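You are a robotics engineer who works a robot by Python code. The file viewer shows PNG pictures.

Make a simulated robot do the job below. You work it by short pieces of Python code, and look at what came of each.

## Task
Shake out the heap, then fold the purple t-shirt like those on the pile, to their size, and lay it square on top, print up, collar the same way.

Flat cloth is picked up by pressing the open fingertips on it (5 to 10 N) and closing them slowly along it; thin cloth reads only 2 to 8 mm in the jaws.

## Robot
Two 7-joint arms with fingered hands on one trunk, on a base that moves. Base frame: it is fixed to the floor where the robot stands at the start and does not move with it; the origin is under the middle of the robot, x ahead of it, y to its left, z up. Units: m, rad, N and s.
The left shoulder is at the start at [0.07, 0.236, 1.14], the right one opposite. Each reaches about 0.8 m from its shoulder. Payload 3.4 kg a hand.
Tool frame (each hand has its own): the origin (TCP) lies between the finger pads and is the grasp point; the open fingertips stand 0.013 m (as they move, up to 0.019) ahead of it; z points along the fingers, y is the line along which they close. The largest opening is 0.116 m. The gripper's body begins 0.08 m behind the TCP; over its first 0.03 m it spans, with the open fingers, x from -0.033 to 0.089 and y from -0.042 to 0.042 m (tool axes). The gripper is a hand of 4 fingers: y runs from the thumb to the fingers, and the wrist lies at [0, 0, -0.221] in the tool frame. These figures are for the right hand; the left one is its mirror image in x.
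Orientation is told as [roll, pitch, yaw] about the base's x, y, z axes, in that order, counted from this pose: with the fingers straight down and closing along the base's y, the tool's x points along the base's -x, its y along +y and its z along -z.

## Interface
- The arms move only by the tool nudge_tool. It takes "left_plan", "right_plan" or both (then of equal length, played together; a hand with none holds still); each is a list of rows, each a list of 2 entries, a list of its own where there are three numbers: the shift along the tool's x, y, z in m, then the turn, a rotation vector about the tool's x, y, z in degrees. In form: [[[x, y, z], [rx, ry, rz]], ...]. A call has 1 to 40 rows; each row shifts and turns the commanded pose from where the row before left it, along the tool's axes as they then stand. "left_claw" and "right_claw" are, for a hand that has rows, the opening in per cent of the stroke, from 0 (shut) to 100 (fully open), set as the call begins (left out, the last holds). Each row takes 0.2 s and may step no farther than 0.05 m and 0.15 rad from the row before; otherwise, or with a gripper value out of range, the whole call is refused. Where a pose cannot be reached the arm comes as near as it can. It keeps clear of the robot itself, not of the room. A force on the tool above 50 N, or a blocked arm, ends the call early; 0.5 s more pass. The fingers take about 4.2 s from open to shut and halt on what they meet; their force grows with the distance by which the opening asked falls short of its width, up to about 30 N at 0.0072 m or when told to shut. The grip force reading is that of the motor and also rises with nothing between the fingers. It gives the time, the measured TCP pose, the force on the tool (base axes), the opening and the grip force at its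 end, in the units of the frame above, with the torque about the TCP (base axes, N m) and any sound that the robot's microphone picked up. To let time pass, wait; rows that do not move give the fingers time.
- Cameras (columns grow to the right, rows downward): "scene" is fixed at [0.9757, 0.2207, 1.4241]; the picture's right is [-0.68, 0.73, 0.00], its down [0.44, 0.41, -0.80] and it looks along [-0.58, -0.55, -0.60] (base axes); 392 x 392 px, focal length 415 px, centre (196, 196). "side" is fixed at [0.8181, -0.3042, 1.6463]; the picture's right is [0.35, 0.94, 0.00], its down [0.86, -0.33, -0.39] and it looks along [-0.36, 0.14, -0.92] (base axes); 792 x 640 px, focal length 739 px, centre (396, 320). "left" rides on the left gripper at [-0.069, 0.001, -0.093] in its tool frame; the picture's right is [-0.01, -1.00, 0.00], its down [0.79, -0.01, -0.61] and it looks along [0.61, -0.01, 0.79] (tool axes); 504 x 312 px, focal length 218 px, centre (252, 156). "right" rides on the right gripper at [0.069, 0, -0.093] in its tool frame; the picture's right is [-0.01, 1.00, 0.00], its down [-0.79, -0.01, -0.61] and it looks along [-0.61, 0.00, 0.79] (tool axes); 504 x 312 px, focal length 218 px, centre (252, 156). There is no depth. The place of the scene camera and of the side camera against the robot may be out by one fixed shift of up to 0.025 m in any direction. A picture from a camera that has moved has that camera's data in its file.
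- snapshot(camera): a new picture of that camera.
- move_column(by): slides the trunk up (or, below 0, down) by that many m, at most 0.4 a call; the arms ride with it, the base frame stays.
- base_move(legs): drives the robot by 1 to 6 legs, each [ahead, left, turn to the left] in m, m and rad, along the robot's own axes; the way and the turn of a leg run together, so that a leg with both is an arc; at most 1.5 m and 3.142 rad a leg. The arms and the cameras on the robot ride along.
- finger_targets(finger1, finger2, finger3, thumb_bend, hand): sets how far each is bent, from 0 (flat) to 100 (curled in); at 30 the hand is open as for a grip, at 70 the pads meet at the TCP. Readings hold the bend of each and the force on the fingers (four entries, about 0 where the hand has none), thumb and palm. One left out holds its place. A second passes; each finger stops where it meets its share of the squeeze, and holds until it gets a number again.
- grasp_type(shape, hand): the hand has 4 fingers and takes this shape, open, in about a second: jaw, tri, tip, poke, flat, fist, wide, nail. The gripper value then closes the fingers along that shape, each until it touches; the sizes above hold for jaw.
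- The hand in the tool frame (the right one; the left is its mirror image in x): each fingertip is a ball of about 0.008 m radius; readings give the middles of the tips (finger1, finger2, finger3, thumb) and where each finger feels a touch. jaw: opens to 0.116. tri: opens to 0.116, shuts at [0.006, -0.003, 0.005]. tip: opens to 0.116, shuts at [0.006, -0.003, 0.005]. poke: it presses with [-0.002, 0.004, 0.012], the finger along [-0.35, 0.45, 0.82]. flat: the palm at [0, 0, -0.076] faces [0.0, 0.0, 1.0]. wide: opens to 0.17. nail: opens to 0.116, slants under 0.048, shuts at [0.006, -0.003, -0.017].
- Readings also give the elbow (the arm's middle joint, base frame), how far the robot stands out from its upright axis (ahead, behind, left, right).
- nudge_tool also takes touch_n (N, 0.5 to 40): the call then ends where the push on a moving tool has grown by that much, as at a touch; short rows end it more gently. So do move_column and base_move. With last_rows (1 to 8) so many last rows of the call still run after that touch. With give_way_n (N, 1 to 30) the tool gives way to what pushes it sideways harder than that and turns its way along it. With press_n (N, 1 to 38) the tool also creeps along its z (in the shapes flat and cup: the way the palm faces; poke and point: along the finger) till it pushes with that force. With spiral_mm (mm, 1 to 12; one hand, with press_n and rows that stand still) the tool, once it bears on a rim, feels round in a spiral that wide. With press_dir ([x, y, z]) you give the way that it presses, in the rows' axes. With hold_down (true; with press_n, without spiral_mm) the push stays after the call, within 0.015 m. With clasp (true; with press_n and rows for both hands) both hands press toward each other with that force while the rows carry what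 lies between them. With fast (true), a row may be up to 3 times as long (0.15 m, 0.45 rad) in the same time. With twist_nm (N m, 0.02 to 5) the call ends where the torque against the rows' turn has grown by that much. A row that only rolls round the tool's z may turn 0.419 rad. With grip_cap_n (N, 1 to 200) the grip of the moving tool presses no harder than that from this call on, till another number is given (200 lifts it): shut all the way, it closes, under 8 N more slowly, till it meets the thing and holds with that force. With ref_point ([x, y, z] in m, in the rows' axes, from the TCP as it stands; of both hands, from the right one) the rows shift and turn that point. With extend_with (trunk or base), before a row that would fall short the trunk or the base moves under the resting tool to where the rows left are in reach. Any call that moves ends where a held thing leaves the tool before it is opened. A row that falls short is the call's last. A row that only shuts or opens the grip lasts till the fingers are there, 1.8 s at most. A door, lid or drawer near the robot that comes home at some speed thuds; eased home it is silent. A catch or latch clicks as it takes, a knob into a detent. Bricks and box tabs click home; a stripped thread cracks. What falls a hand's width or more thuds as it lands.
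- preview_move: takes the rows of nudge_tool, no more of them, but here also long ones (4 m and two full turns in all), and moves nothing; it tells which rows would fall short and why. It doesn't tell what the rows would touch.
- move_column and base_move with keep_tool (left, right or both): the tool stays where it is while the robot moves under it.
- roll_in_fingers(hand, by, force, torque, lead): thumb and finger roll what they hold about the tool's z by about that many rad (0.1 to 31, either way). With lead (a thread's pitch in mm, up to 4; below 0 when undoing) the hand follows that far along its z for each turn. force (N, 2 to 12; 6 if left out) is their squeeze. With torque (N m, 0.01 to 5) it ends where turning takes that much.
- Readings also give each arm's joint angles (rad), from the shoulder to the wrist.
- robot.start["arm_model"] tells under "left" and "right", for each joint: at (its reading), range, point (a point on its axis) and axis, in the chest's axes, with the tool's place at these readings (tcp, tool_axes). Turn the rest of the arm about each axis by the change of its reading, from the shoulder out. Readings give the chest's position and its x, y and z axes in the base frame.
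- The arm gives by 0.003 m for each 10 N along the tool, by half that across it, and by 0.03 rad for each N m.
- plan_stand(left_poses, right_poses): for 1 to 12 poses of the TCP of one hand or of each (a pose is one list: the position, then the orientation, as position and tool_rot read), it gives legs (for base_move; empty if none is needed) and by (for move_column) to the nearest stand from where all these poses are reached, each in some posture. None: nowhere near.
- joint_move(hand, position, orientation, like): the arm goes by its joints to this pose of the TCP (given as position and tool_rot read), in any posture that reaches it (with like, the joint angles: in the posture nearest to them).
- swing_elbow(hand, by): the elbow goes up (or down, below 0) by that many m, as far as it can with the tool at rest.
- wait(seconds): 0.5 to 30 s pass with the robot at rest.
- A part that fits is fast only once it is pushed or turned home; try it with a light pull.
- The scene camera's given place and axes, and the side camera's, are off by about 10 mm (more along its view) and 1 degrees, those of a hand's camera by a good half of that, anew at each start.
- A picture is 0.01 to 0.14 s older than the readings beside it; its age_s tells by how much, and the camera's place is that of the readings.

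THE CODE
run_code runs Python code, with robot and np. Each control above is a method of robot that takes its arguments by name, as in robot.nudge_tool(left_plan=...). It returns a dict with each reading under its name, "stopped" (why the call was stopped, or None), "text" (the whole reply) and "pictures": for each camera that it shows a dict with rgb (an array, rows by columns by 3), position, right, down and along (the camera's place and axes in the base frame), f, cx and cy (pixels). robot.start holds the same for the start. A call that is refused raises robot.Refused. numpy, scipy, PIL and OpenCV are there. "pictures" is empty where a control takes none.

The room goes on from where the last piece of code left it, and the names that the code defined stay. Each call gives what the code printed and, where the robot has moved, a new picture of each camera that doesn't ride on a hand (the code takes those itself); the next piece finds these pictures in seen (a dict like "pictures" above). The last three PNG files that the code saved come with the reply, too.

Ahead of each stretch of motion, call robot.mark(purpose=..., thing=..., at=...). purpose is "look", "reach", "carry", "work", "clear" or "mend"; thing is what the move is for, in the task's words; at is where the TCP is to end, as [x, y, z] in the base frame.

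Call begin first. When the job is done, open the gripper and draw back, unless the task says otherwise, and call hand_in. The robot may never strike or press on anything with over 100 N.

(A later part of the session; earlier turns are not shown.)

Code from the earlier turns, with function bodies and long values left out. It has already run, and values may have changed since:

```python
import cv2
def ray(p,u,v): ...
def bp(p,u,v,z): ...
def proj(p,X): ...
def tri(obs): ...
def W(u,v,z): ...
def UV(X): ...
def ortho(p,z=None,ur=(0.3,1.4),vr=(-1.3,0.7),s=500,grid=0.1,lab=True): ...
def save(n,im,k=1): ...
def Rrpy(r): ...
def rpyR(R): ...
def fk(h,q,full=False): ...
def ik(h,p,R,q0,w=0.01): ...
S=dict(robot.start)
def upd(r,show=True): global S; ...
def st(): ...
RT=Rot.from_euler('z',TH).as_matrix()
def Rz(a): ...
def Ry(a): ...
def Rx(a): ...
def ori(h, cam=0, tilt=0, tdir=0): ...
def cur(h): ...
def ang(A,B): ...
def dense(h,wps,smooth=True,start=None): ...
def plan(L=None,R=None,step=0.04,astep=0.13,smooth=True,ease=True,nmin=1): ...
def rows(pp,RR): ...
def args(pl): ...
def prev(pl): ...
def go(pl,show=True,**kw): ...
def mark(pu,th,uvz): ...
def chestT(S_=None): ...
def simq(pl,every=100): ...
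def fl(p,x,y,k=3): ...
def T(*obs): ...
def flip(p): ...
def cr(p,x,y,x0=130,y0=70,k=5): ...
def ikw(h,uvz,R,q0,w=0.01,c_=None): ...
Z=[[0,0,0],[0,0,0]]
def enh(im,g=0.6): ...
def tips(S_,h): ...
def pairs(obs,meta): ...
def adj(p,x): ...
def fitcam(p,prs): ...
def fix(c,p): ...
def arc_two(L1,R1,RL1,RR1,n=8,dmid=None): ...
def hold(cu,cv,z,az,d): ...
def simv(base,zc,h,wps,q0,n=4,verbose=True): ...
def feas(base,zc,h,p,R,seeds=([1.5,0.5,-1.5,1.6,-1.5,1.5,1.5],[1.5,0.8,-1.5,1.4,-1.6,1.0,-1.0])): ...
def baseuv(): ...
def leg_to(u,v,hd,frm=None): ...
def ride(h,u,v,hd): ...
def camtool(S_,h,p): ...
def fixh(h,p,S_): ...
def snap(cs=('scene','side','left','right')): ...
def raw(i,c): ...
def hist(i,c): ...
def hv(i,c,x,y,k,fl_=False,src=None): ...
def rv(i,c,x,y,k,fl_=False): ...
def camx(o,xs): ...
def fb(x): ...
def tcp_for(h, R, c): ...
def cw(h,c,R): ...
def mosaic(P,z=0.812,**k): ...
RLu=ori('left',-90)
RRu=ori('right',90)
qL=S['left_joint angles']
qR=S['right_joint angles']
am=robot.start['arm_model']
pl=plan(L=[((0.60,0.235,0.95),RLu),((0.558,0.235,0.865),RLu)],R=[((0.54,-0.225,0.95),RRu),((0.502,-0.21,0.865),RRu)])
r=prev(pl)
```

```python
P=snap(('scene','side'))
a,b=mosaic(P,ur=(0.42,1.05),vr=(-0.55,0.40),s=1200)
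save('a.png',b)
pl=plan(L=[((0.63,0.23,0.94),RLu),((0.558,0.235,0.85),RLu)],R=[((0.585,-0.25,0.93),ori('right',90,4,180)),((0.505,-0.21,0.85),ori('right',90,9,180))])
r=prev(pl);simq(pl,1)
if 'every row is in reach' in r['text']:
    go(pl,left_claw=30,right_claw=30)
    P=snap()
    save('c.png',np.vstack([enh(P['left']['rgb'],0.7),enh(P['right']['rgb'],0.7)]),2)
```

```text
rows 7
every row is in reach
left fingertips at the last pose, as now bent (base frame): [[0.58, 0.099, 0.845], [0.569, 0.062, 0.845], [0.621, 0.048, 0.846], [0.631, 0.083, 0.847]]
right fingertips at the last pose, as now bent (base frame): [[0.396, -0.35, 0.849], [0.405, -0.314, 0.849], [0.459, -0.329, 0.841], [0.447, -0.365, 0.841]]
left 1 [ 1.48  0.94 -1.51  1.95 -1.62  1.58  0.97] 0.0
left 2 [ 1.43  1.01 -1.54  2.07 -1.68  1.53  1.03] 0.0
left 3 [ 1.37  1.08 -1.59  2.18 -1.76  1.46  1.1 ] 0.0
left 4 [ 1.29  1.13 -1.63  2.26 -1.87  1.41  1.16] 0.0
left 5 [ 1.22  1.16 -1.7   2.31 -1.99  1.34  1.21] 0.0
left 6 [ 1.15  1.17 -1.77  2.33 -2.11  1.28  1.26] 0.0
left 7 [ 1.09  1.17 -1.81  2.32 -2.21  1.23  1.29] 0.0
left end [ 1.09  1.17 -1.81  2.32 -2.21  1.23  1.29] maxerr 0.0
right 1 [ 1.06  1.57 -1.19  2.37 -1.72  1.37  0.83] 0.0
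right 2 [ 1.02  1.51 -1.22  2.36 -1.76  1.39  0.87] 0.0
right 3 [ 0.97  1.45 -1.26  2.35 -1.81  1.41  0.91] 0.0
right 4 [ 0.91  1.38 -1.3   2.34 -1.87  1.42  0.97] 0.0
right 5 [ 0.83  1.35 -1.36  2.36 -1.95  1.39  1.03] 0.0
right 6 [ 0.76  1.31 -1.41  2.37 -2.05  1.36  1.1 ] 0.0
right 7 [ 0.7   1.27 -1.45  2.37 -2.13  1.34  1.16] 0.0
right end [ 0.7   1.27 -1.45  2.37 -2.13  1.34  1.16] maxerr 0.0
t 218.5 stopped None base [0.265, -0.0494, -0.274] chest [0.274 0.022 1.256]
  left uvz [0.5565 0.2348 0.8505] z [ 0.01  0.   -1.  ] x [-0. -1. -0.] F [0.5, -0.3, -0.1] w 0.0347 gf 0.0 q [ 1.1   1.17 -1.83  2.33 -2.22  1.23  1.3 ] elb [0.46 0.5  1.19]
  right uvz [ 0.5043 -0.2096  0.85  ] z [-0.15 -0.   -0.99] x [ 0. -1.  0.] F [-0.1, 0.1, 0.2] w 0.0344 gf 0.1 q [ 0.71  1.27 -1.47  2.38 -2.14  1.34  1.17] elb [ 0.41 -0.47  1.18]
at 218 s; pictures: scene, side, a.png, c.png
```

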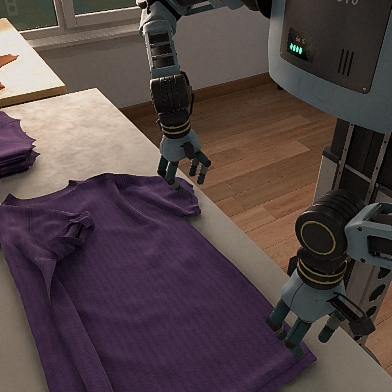

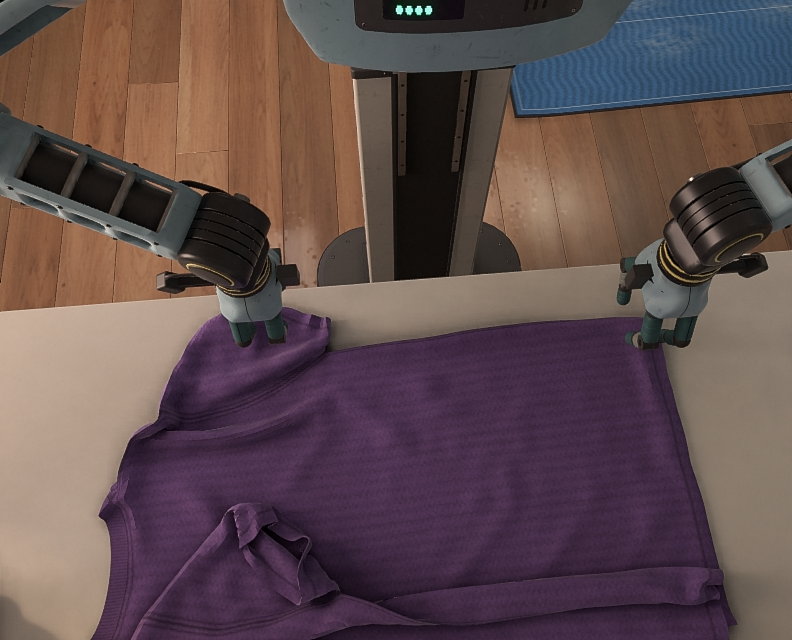

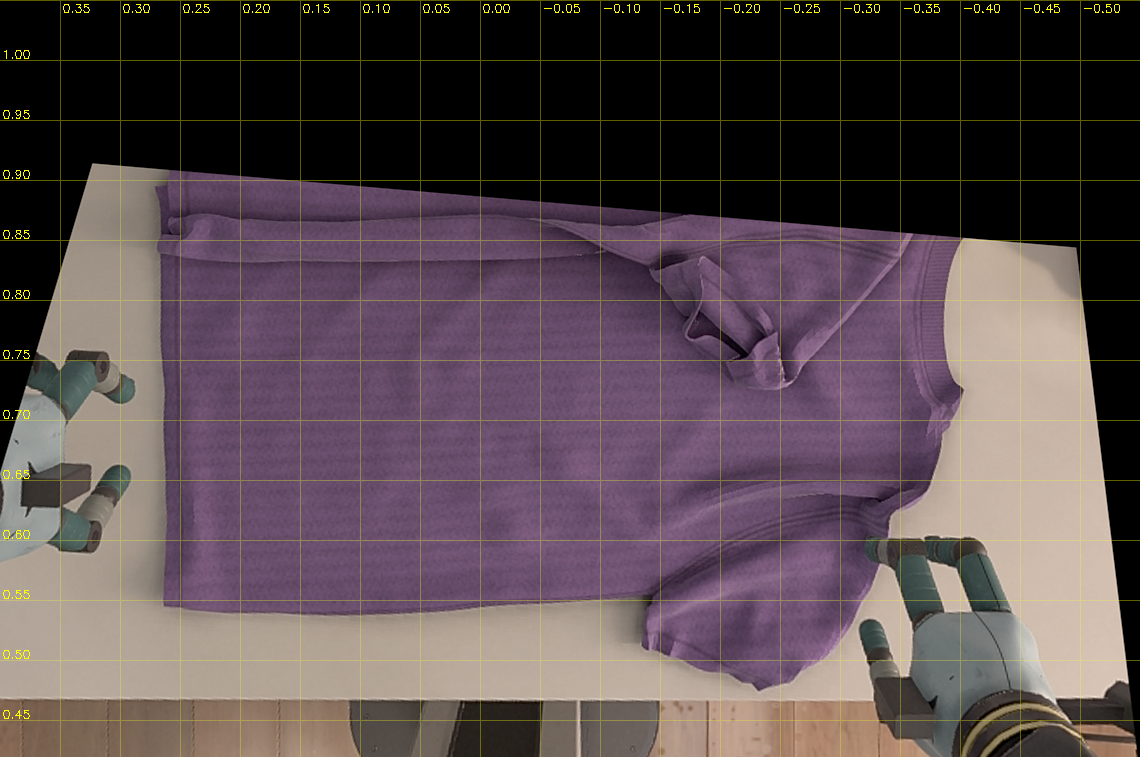

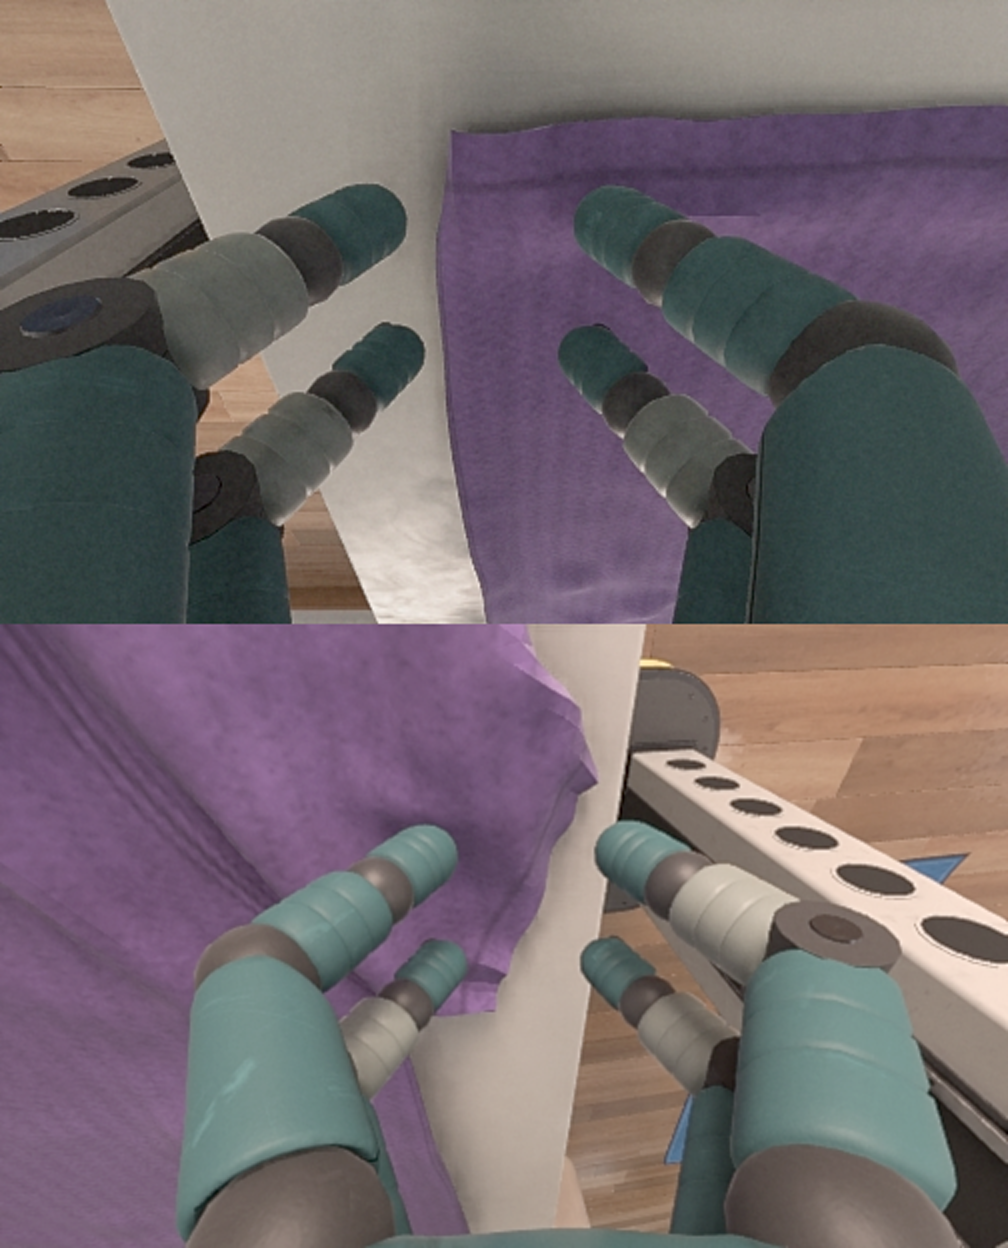

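```python
P=snap(('left','right','side'))
ims=[]
for h,c in (('left',(0.557,0.235)),('right',(0.502,-0.21))):
    im=ortho(P[h],z=0.806,ur=(c[0]-0.07,c[0]+0.13),vr=(c[1]-0.1,c[1]+0.1),s=3000,grid=0.02)
    im=enh(im,0.7)
    for du in (-0.0255,0.0255):
        for dv in (-0.019,0.019):
            cv2.circle(im,(int((0.1-dv)*3000),int((0.13-du)*3000)),24,(255,0,0),2)
    ims.append(im[:599,:599])
save('a.png',np.hstack(ims))
st()
```

```text
t 218.5 stopped None base [0.265, -0.0494, -0.274] chest [0.274 0.022 1.256]
  left uvz [0.5565 0.2348 0.8505] z [ 0.01  0.   -1.  ] x [-0. -1. -0.] F [0.5, -0.3, -0.1] w 0.0347 gf 0.0 q [ 1.1   1.17 -1.83  2.33 -2.22  1.23  1.3 ] elb [0.46 0.5  1.19]
  right uvz [ 0.5043 -0.2096  0.85  ] z [-0.15 -0.   -0.99] x [ 0. -1.  0.] F [-0.1, 0.1, 0.2] w 0.0344 gf 0.1 q [ 0.71  1.27 -1.47  2.38 -2.14  1.34  1.17] elb [ 0.41 -0.47  1.18]
at 218 s; pictures: a.png
```

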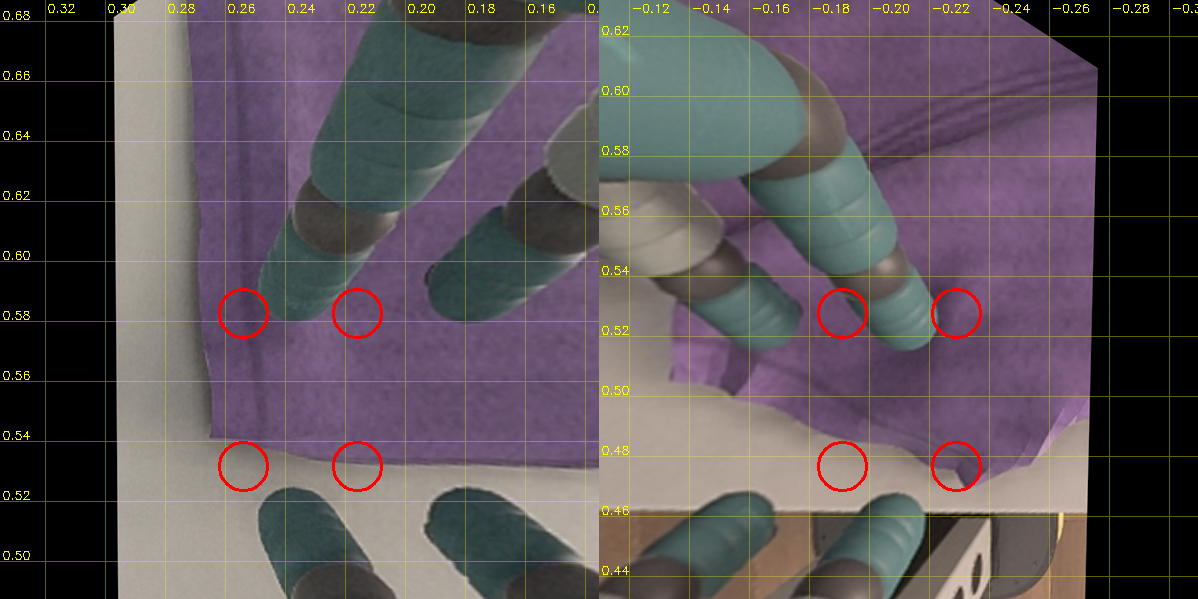

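```python
mark('reach','purple t-shirt',(0.548,0.232,0.816))
pl=plan(L=[((0.549,0.232,0.828),RLu),((0.548,0.232,0.8175),RLu)],R=[((0.498,-0.204,0.828),ori('right',90,2,180)),((0.497,-0.203,0.8175),RRu)],step=0.012)
r=prev(pl);simq(pl)
if 'every row is in reach' in r['text']:
    go(pl)
    upd(robot.nudge_tool(left_plan=[Z]*5,right_plan=[Z]*5,press_n=5))
    print(np.round([UV(x) for x in tips(S,'left')],3),np.round([UV(x) for x in tips(S,'right')],3))
    print(S['left_finger forces'],S['right_finger forces'])
    P=snap(('left','right'))
    save('c.png',np.vstack([enh(P['left']['rgb'],0.7),enh(P['right']['rgb'],0.7)]),2)
```

```text
rows 3
every row is in reach
left fingertips at the last pose, as now bent (base frame): [[0.572, 0.098, 0.812], [0.562, 0.061, 0.814], [0.61, 0.048, 0.812], [0.62, 0.083, 0.812]]
right fingertips at the last pose, as now bent (base frame): [[0.393, -0.343, 0.812], [0.403, -0.306, 0.813], [0.452, -0.32, 0.813], [0.441, -0.356, 0.813]]
left end [ 1.03  1.11 -1.85  2.25 -2.29  1.18  1.33] maxerr 0.0
right end [ 0.62  1.26 -1.57  2.39 -2.47  1.22  1.3 ] maxerr 0.0
t 219.5 stopped None base [0.265, -0.0494, -0.274] chest [0.274 0.022 1.256]
  left uvz [0.5481 0.2321 0.8175] z [-0.   -0.01 -1.  ] x [-0.   -1.    0.01] F [0.9, -0.7, 0.0] w 0.0347 gf 0.1 q [ 1.03  1.13 -1.86  2.26 -2.3   1.16  1.32] elb [0.46 0.49 1.18]
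  right uvz [ 0.4976 -0.2029  0.8178] z [-0.    0.01 -1.  ] x [-0. -1. -0.] F [0.0, 0.1, 0.6] w 0.0344 gf 0.1 q [ 0.6   1.26 -1.55  2.39 -2.47  1.22  1.3 ] elb [ 0.4  -0.47  1.16]
t 220.9 stopped None base [0.265, -0.0494, -0.274] chest [0.273 0.022 1.256]
  left uvz [0.5478 0.2319 0.8154] z [ 0.   -0.01 -1.  ] x [-0. -1.  0.] F [0.7, -0.3, 4.8] w 0.035 gf 0.0 q [ 1.02  1.12 -1.86  2.26 -2.31  1.16  1.33] elb [0.46 0.49 1.17]
  right uvz [ 0.4972 -0.2032  0.8158] z [ 0.  0. -1.] x [ 0. -1. -0.] F [0.7, -0.3, 5.6] w 0.0347 gf 0.1 q [ 0.59  1.26 -1.55  2.39 -2.48  1.21  1.3 ] elb [ 0.4  -0.47  1.16]
[[0.523 0.251 0.81 ]
 [0.523 0.212 0.811]
 [0.573 0.212 0.81 ]
 [0.573 0.25  0.81 ]] [[ 0.472 -0.222  0.81 ]
 [ 0.472 -0.184  0.811]
 [ 0.523 -0.184  0.811]
 [ 0.522 -0.222  0.812]]
[0.0, 0.0, 0.0, 0.0, 0.1, 0.1] [0.0, 0.0, 0.0, 0.0, 0.0, 0.0]
at 221 s; pictures: scene, side, c.png
```

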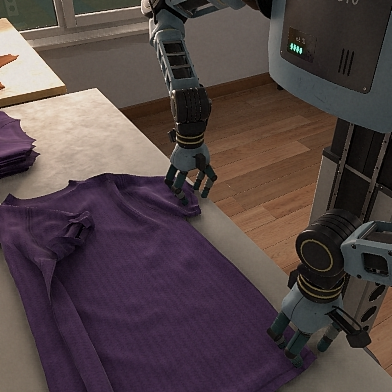

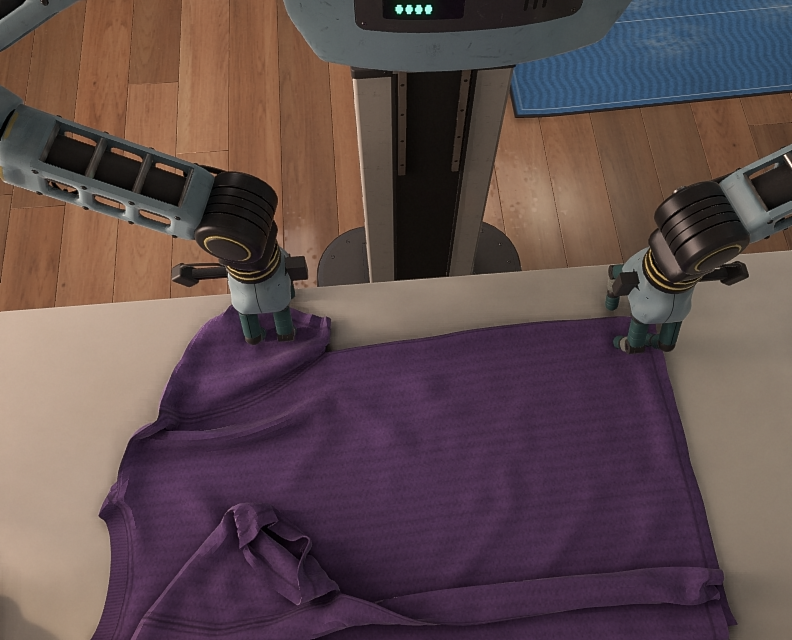

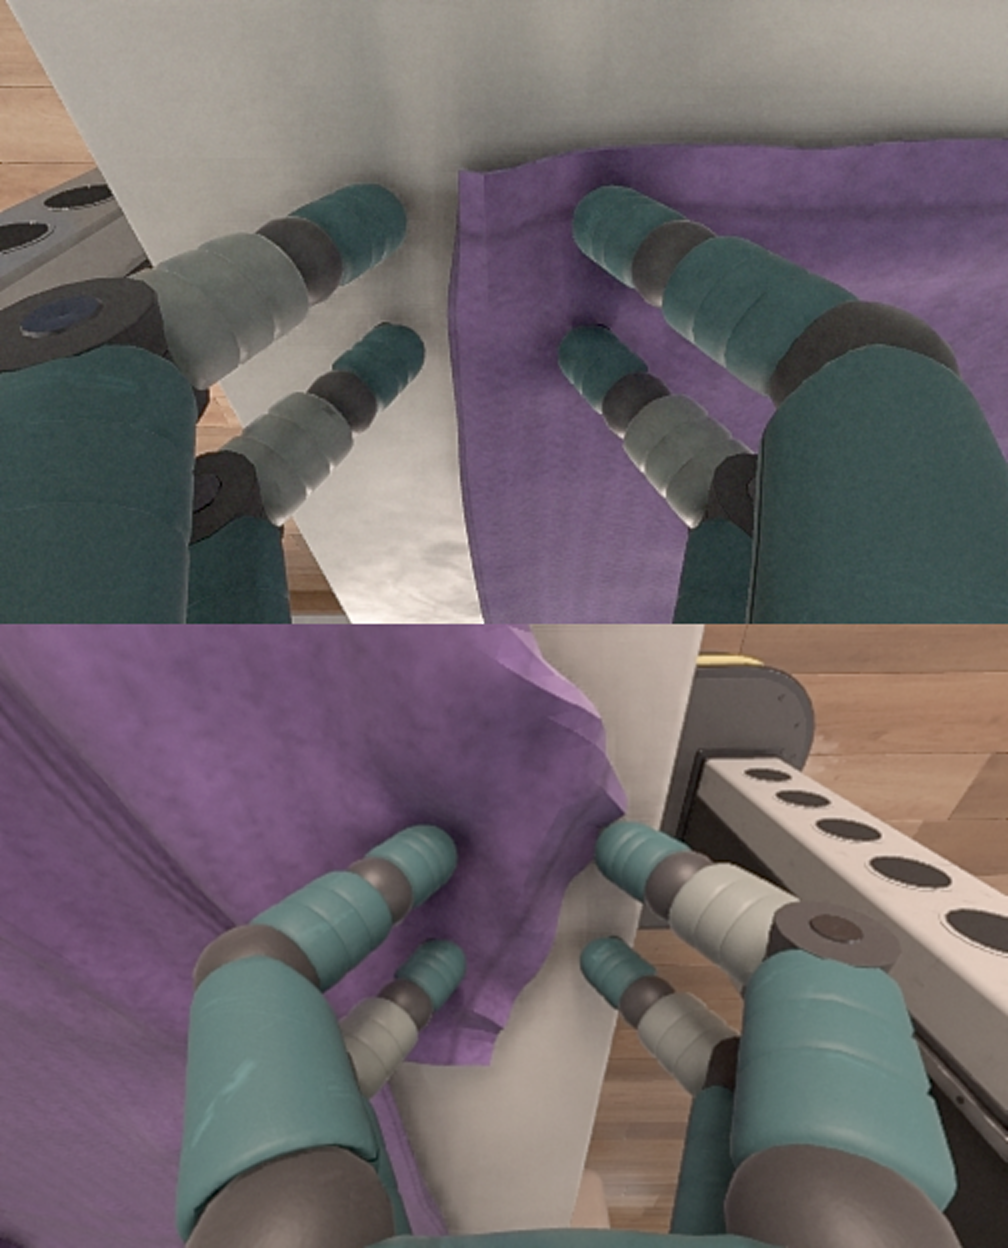

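```python
def rows_uv(h,d,n):
    R=cur(h)[1];s=R.T@(RT@np.array(d,float))/n
    return [[[float(x) for x in s],[0,0,0]]]*n
mark('work','purple t-shirt',(0.558,0.232,0.816))
upd(robot.nudge_tool(left_plan=rows_uv('left',(0.011,0,0),7)+[Z]*2,right_plan=rows_uv('right',(0.006,0,0),7)+[Z]*2,press_n=5,left_claw=0,right_claw=0))
P=snap(('left','right'))
save('c.png',np.vstack([enh(P['left']['rgb'],0.7),enh(P['right']['rgb'],0.7)]),2)
```

```text
t 223.3 stopped None base [0.2649, -0.0494, -0.274] chest [0.273 0.022 1.256]
  left uvz [0.5588 0.2321 0.8152] z [ 0. -0. -1.] x [-0. -1.  0.] F [-0.3, -0.5, 5.1] w 0.004 gf 29.5 q [ 1.03  1.1  -1.84  2.22 -2.27  1.16  1.3 ] elb [0.46 0.49 1.17]
  right uvz [ 0.5029 -0.2024  0.8172] z [-0.  0. -1.] x [ 0. -1. -0.] F [-1.1, 0.8, 4.5] w 0.0 gf 30.0 q [ 0.61  1.25 -1.54  2.38 -2.45  1.22  1.28] elb [ 0.41 -0.47  1.16]
at 223 s; pictures: scene, side, c.png
```

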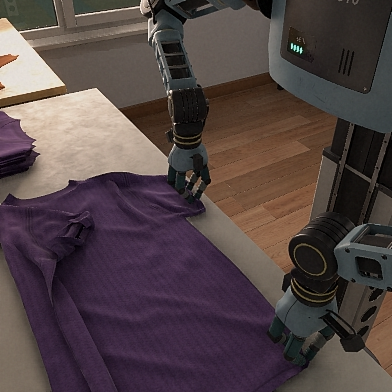

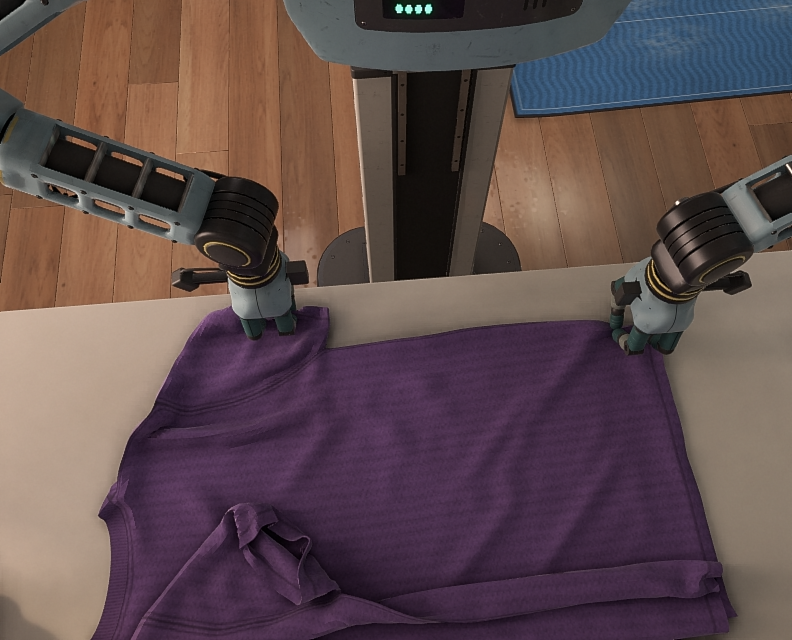

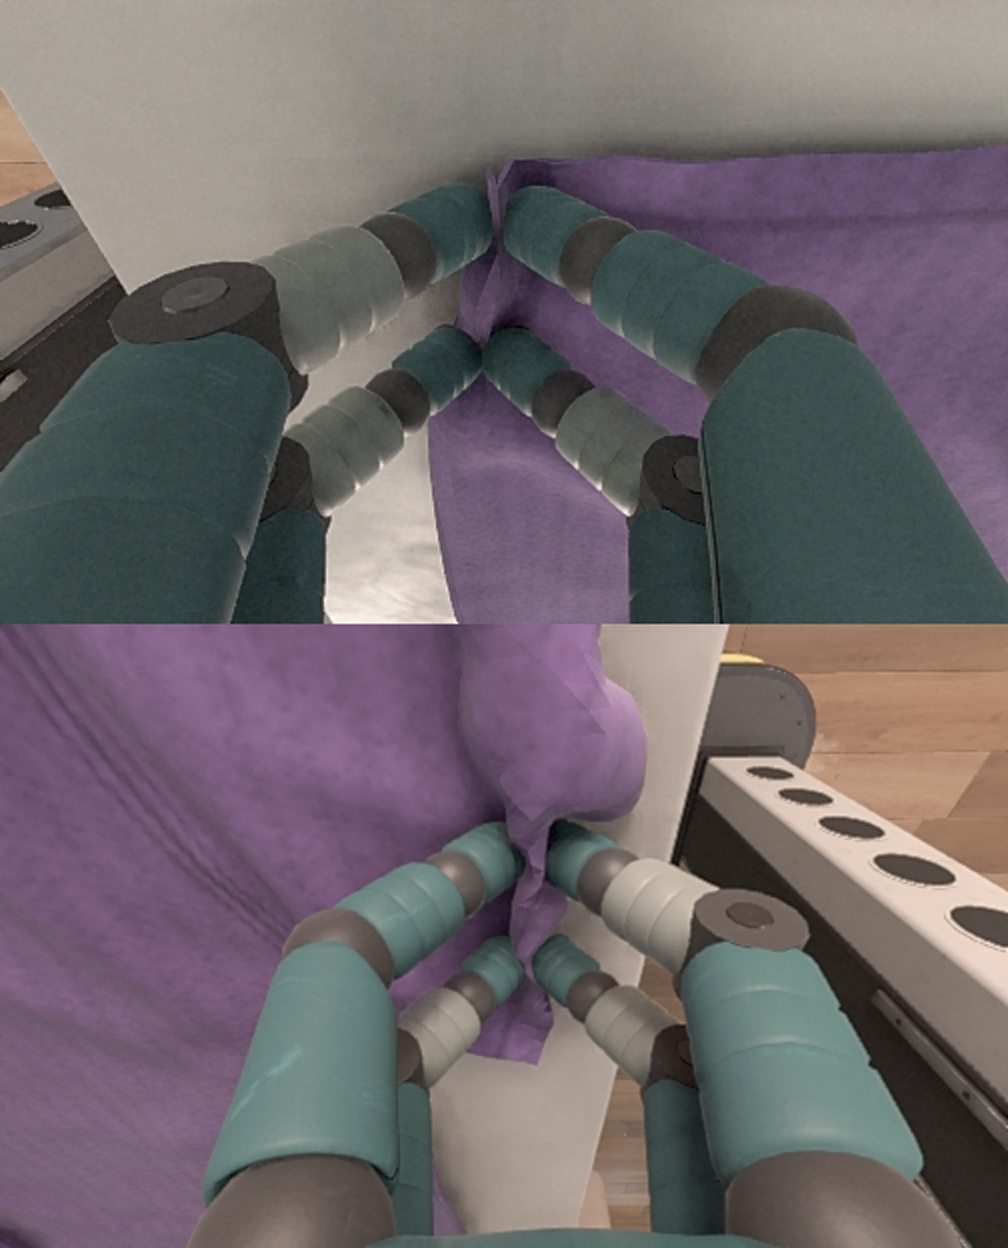

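```python
mark('work','purple t-shirt',(0.715,0.232,0.83))
pl=plan(L=[((0.575,0.232,0.852),ori('left',-90,3,180)),((0.625,0.232,0.878),ori('left',-90,14,180)),((0.68,0.232,0.865),ori('left',-90,28,180))],
        R=[((0.54,-0.203,0.895),ori('right',90,7,180)),((0.63,-0.203,0.945),ori('right',90,13,180)),((0.735,-0.203,0.915),ori('right',90,22,180))],step=0.028)
r=prev(pl);simq(pl)
if 'every row is in reach' in r['text']:
    go(pl)
    P=snap()
    a,b=mosaic(P,ur=(0.42,1.05),vr=(-0.55,0.40),s=1200)
    save('a.png',b)
    save('c.png',np.vstack([enh(P['left']['rgb'],0.7),enh(P['right']['rgb'],0.7)]),2)
```

```text
rows 11
every row is in reach
left fingertips at the last pose, as now bent (base frame): [[0.716, 0.057, 0.861], [0.703, 0.021, 0.865], [0.716, 0.018, 0.858], [0.73, 0.052, 0.855]]
right fingertips at the last pose, as now bent (base frame): [[0.637, -0.413, 0.911], [0.646, -0.376, 0.912], [0.66, -0.38, 0.906], [0.65, -0.417, 0.907]]
left end [ 1.18  0.66 -1.61  1.36 -1.5   1.61  0.69] maxerr 0.0
right end [ 1.09  0.63 -1.24  1.28 -1.73  1.81  0.62] maxerr 0.0
t 226.8 stopped None base [0.265, -0.0494, -0.274] chest [0.276 0.022 1.256]
  left uvz [0.68   0.2319 0.8631] z [-0.47 -0.   -0.88] x [ 0.01 -1.    0.  ] F [0.7, -1.6, -0.1] w 0.0043 gf 29.7 q [ 1.19  0.68 -1.63  1.38 -1.48  1.6   0.7 ] elb [0.56 0.41 1.17]
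  right uvz [ 0.7351 -0.2037  0.9143] z [-0.38 -0.   -0.93] x [-0. -1.  0.] F [-0.8, -0.9, 0.3] w 0.0 gf 29.8 q [ 1.1   0.65 -1.26  1.31 -1.71  1.8   0.64] elb [ 0.55 -0.36  1.16]
at 227 s; pictures: scene, side, a.png, c.png
```

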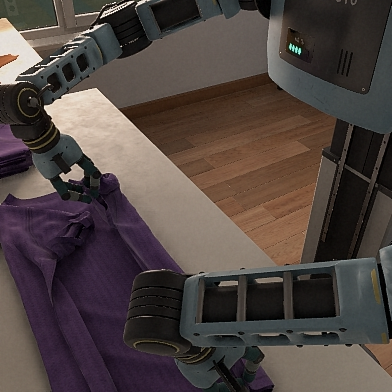

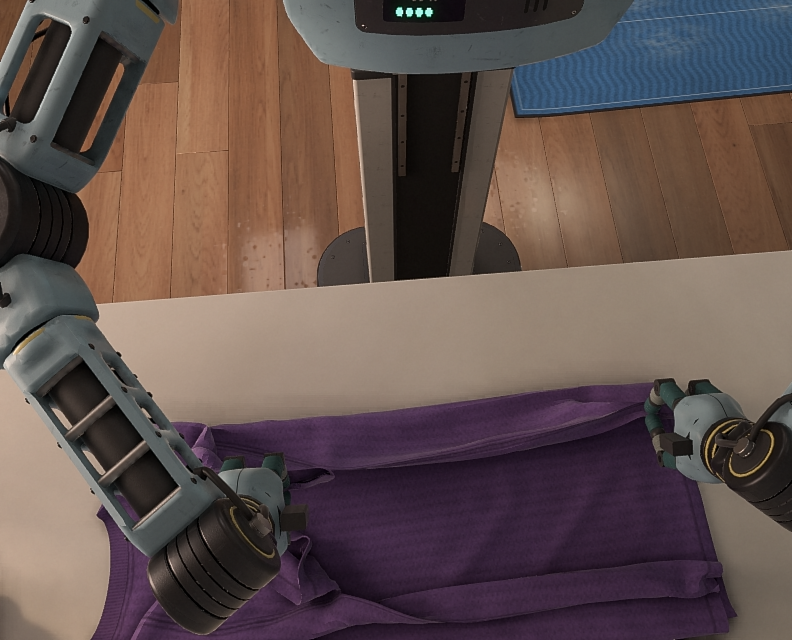

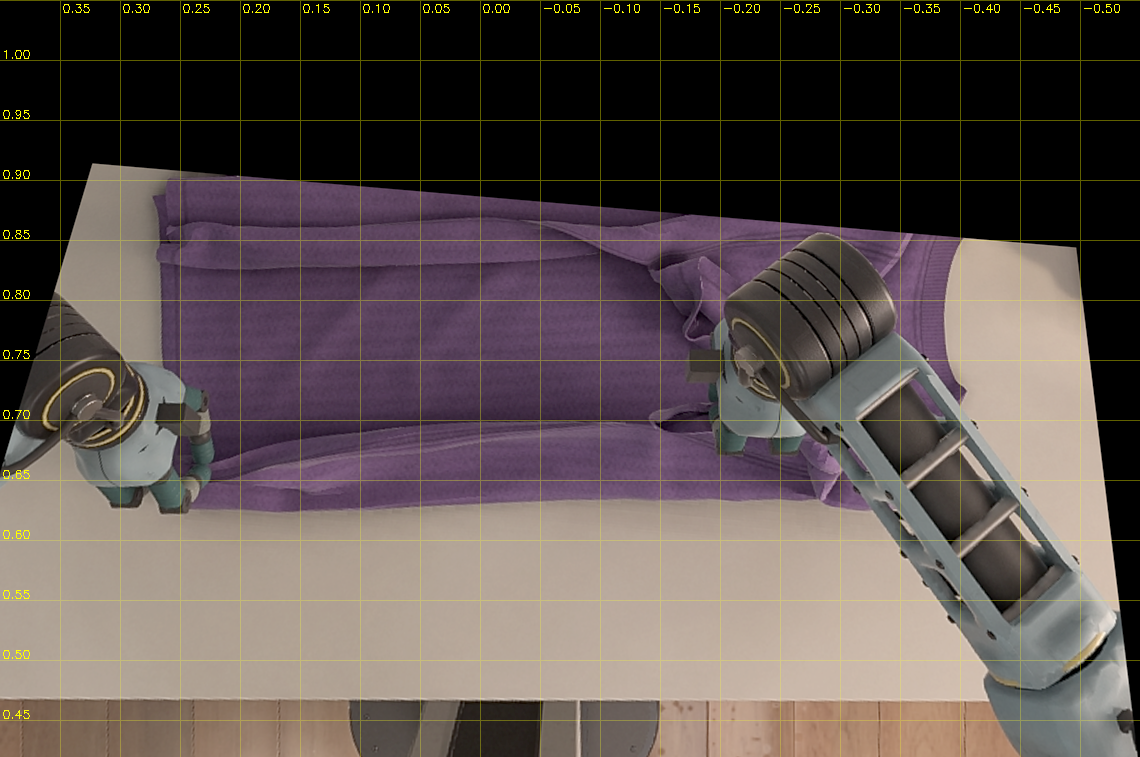

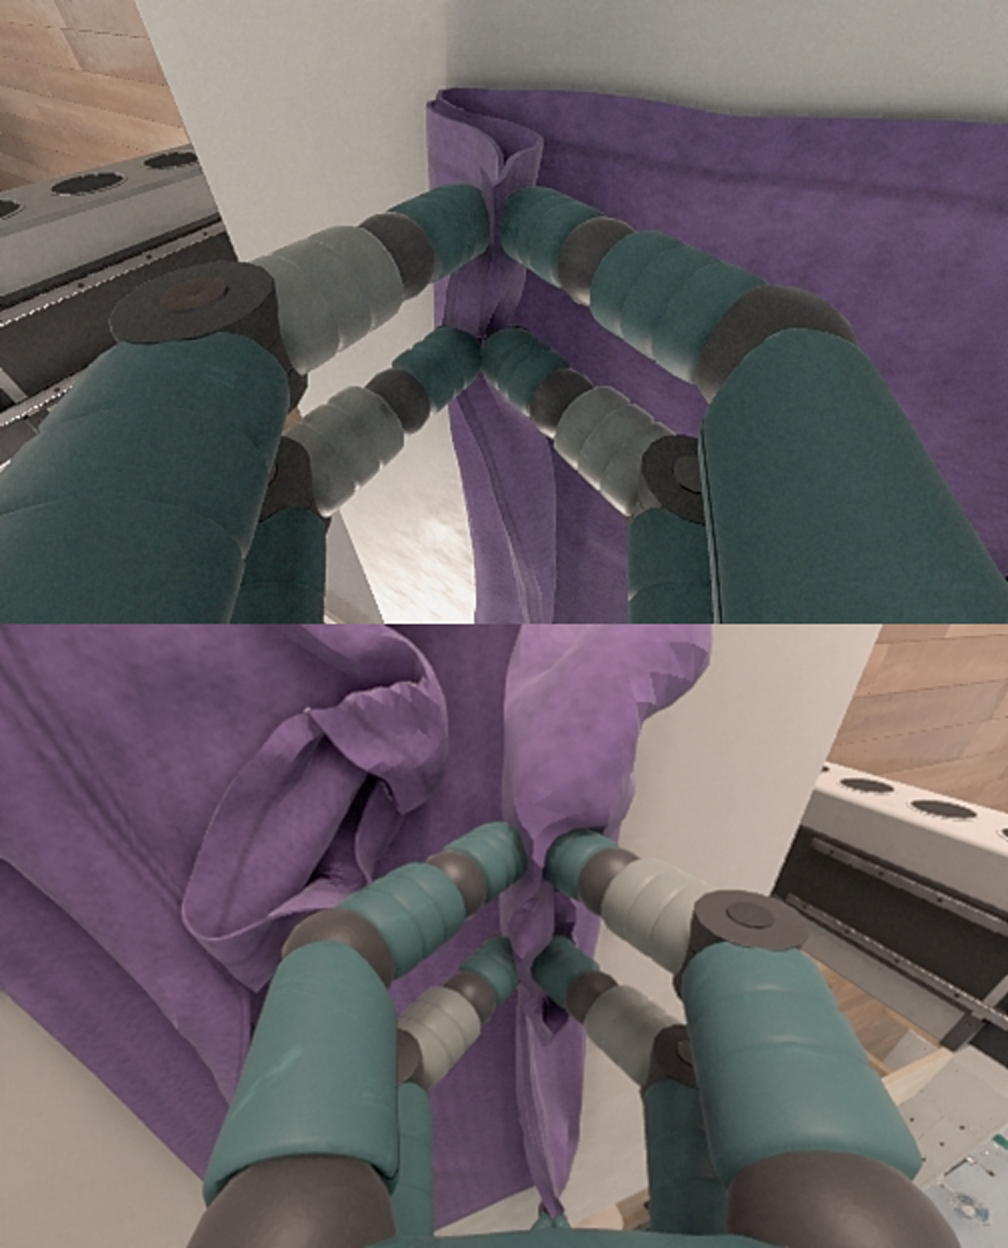

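```python
pl=plan(L=[((0.702,0.232,0.852),ori('left',-90,33,180)),((0.720,0.232,0.836),ori('left',-90,36,180))],
        R=[((0.765,-0.203,0.89),ori('right',90,23,180)),((0.79,-0.203,0.858),ori('right',90,23,180))],step=0.02)
r=prev(pl);simq(pl)
if 'every row is in reach' in r['text']:
    go(pl)
    P=snap()
    a,b=mosaic(P,ur=(0.42,1.05),vr=(-0.55,0.40),s=1200)
    save('a.png',b);save('b.png',a)
    save('c.png',np.vstack([enh(P['left']['rgb'],0.7),enh(P['right']['rgb'],0.7)]),2)
```

```text
rows 4
every row is in reach
left fingertips at the last pose, as now bent (base frame): [[0.755, 0.046, 0.835], [0.742, 0.01, 0.839], [0.754, 0.007, 0.831], [0.767, 0.042, 0.827]]
right fingertips at the last pose, as now bent (base frame): [[0.689, -0.428, 0.856], [0.7, -0.391, 0.855], [0.713, -0.395, 0.85], [0.703, -0.432, 0.85]]
left end [ 1.15  0.32 -1.64  0.7  -1.44  1.72  0.38] maxerr 0.0
right end [ 1.15  0.29 -1.34  0.61 -1.77  1.68  0.3 ] maxerr 0.0
t 233.4 stopped None base [0.265, -0.0494, -0.274] chest [0.276 0.021 1.256]
  left uvz [0.7212 0.2317 0.8354] z [-0.59 -0.   -0.81] x [-0. -1.  0.] F [0.5, -0.7, 0.4] w 0.0043 gf 30.2 q [ 1.16  0.34 -1.64  0.73 -1.44  1.72  0.39] elb [0.59 0.32 1.15]
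  right uvz [ 0.7907 -0.2037  0.8573] z [-0.39 -0.   -0.92] x [-0. -1.  0.] F [-0.6, -0.6, 0.1] w 0.0 gf 30.1 q [ 1.14  0.31 -1.32  0.65 -1.78  1.69  0.33] elb [ 0.59 -0.27  1.15]
at 234 s; pictures: scene, side, a.png, b.png, c.png
```

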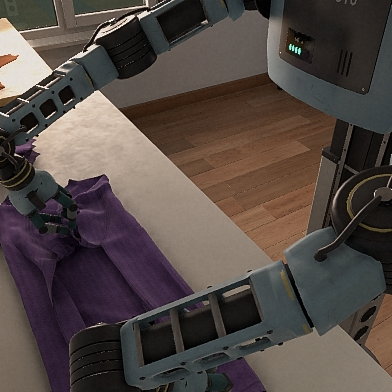

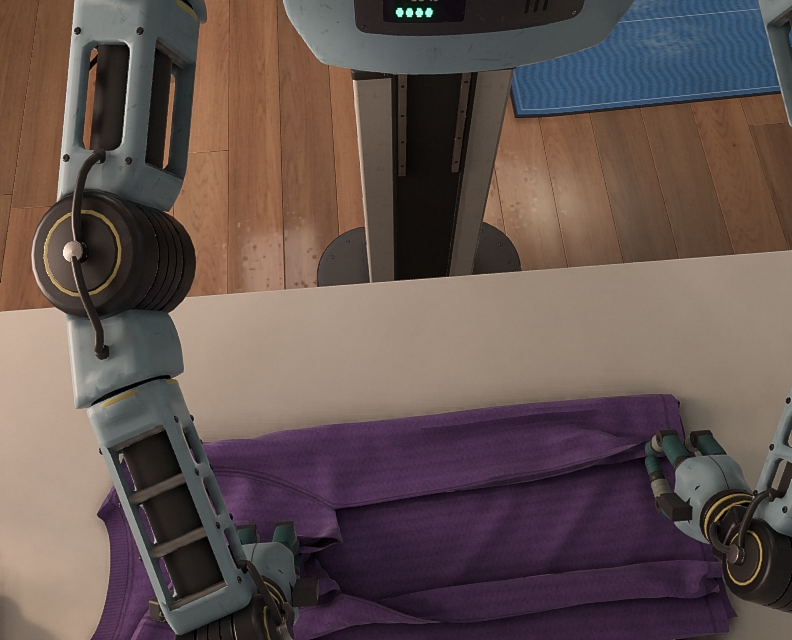

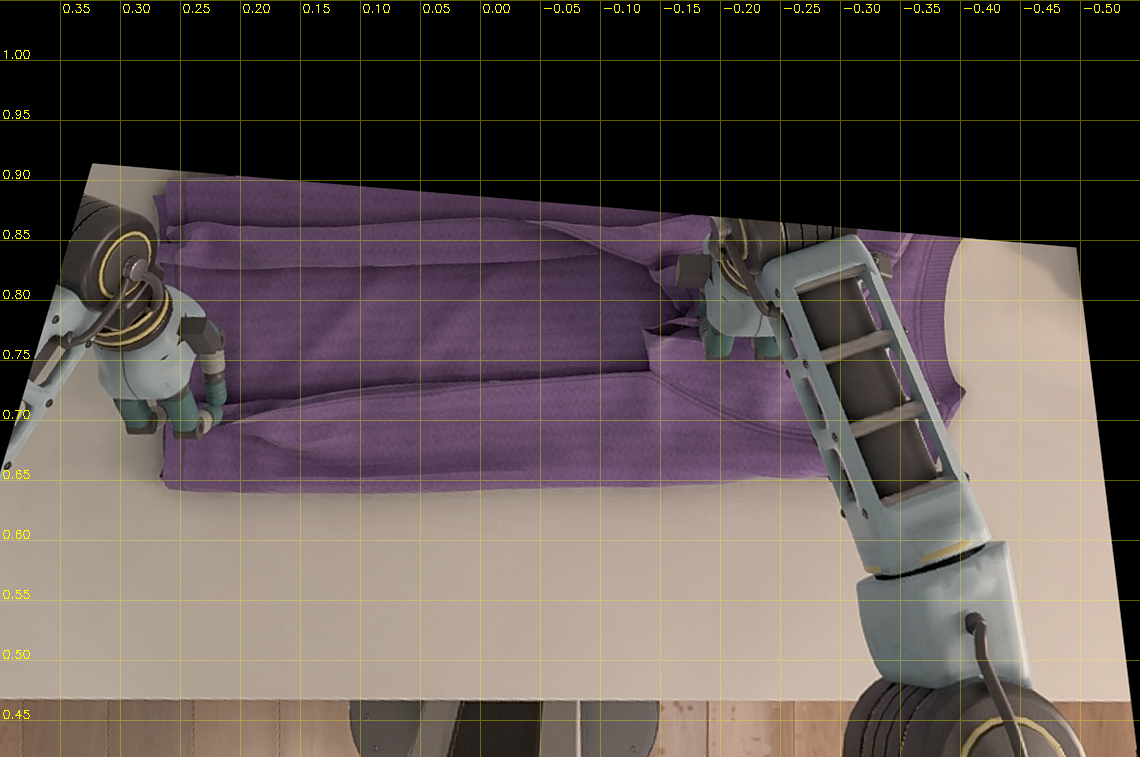

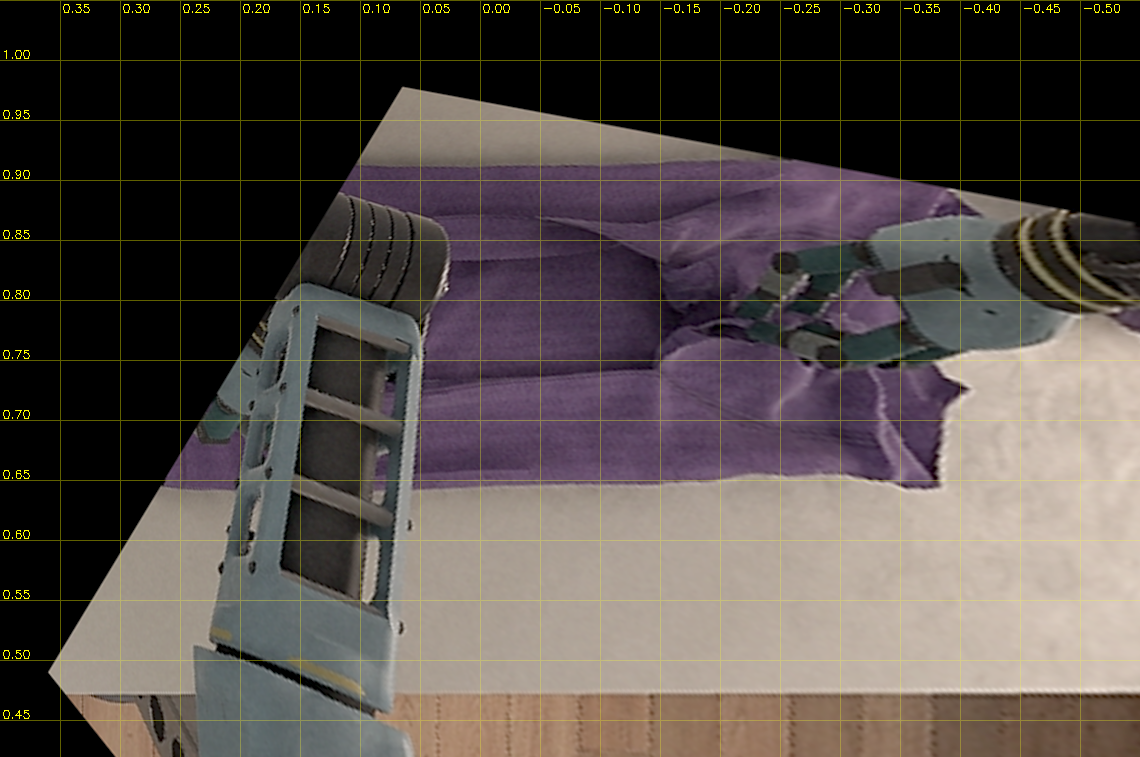

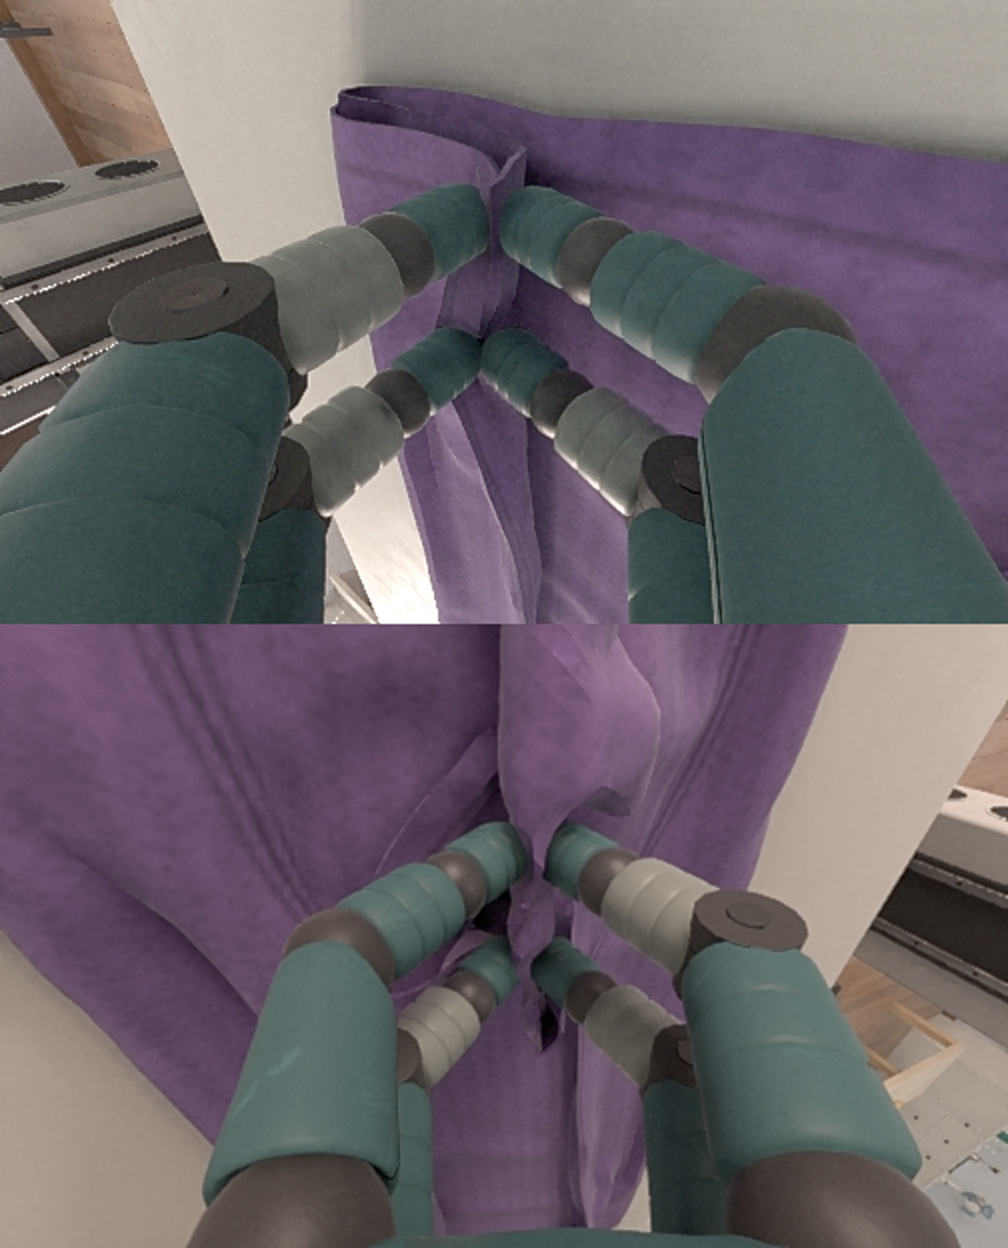

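```python
mark('work','purple t-shirt',(0.722,0.232,0.829))
pl=plan(L=[((0.722,0.232,0.829),ori('left',-90,35,180))],R=[((0.793,-0.2035,0.843),ori('right',90,22,180))],step=0.01)
r=prev(pl)
if 'every row is in reach' in r['text']:
    go(pl,False)
    mark('clear','purple t-shirt',(0.76,0.232,0.91))
    upd(robot.nudge_tool(left_plan=[Z]*4,right_plan=[Z]*4,left_claw=20,right_claw=20))
    P=snap(('left','right'))
    save('b.png',np.vstack([enh(P['left']['rgb'],0.7),enh(P['right']['rgb'],0.7)]),2)
    pl=plan(L=[((0.745,0.232,0.834),ori('left',-90,28,180)),((0.765,0.232,0.86),ori('left',-90,20,180)),((0.77,0.232,0.92),ori('left',-90,8,180))],
            R=[((0.818,-0.2035,0.85),ori('right',90,15,180)),((0.835,-0.2035,0.875),ori('right',90,10,180)),((0.82,-0.195,0.935),ori('right',88,4,180))],step=0.022)
    r=prev(pl);simq(pl)
    if 'every row is in reach' in r['text']:
        go(pl)
        P=snap()
        a,b=mosaic(P,ur=(0.42,1.05),vr=(-0.55,0.40),s=1200)
        save('a.png',b)
        save('c.png',np.vstack([enh(P['left']['rgb'],0.7),enh(P['right']['rgb'],0.7)]),2)
```

```text
rows 2
every row is in reach
left fingertips at the last pose, as now bent (base frame): [[0.755, 0.046, 0.829], [0.743, 0.01, 0.833], [0.755, 0.007, 0.824], [0.768, 0.042, 0.821]]
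right fingertips at the last pose, as now bent (base frame): [[0.691, -0.428, 0.841], [0.703, -0.392, 0.841], [0.715, -0.395, 0.836], [0.706, -0.432, 0.836]]
t 237.6 stopped None base [0.265, -0.0494, -0.274] chest [0.276 0.022 1.256]
  left uvz [0.7216 0.2323 0.8297] z [-0.58  0.   -0.82] x [-0. -1. -0.] F [0.5, -1.0, 0.4] w 0.0239 gf 0.1 q [ 1.15  0.34 -1.65  0.74 -1.45  1.7   0.4 ] elb [0.59 0.32 1.14]
  right uvz [ 0.7928 -0.2034  0.8434] z [-0.38  0.   -0.93] x [-0. -1. -0.] F [-0.7, -0.4, 0.6] w 0.0133 gf 2.0 q [ 1.13  0.28 -1.33  0.58 -1.79  1.65  0.29] elb [ 0.59 -0.26  1.15]
rows 6
every row is in reach
left fingertips at the last pose, as now bent (base frame): [[0.791, 0.036, 0.919], [0.779, 0.0, 0.918], [0.816, -0.011, 0.913], [0.827, 0.025, 0.913]]
right fingertips at the last pose, as now bent (base frame): [[0.717, -0.427, 0.933], [0.729, -0.391, 0.933], [0.752, -0.398, 0.932], [0.741, -0.434, 0.93]]
left end [ 1.3   0.71 -1.54  1.44 -1.67  1.51  0.74] maxerr 0.0
right end [ 1.19  0.6  -1.27  1.25 -1.85  1.6   0.64] maxerr 0.0
t 239.8 stopped None base [0.265, -0.0494, -0.274] chest [0.276 0.022 1.255]
  left uvz [0.7696 0.2322 0.9202] z [-0.14 -0.   -0.99] x [ 0. -1.  0.] F [0.4, -0.2, -0.3] w 0.0236 gf 0.0 q [ 1.38  0.72 -1.64  1.46 -1.6   1.45  0.75] elb [0.56 0.42 1.21]
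  right uvz [ 0.8186 -0.1956  0.9354] z [-0.07  0.   -1.  ] x [-0.03 -1.   -0.  ] F [-0.1, -0.1, 0.2] w 0.0232 gf 0.0 q [ 1.2   0.62 -1.28  1.28 -1.84  1.59  0.65] elb [ 0.57 -0.35  1.18]
at 240 s; pictures: scene, side, b.png, a.png, c.png
```

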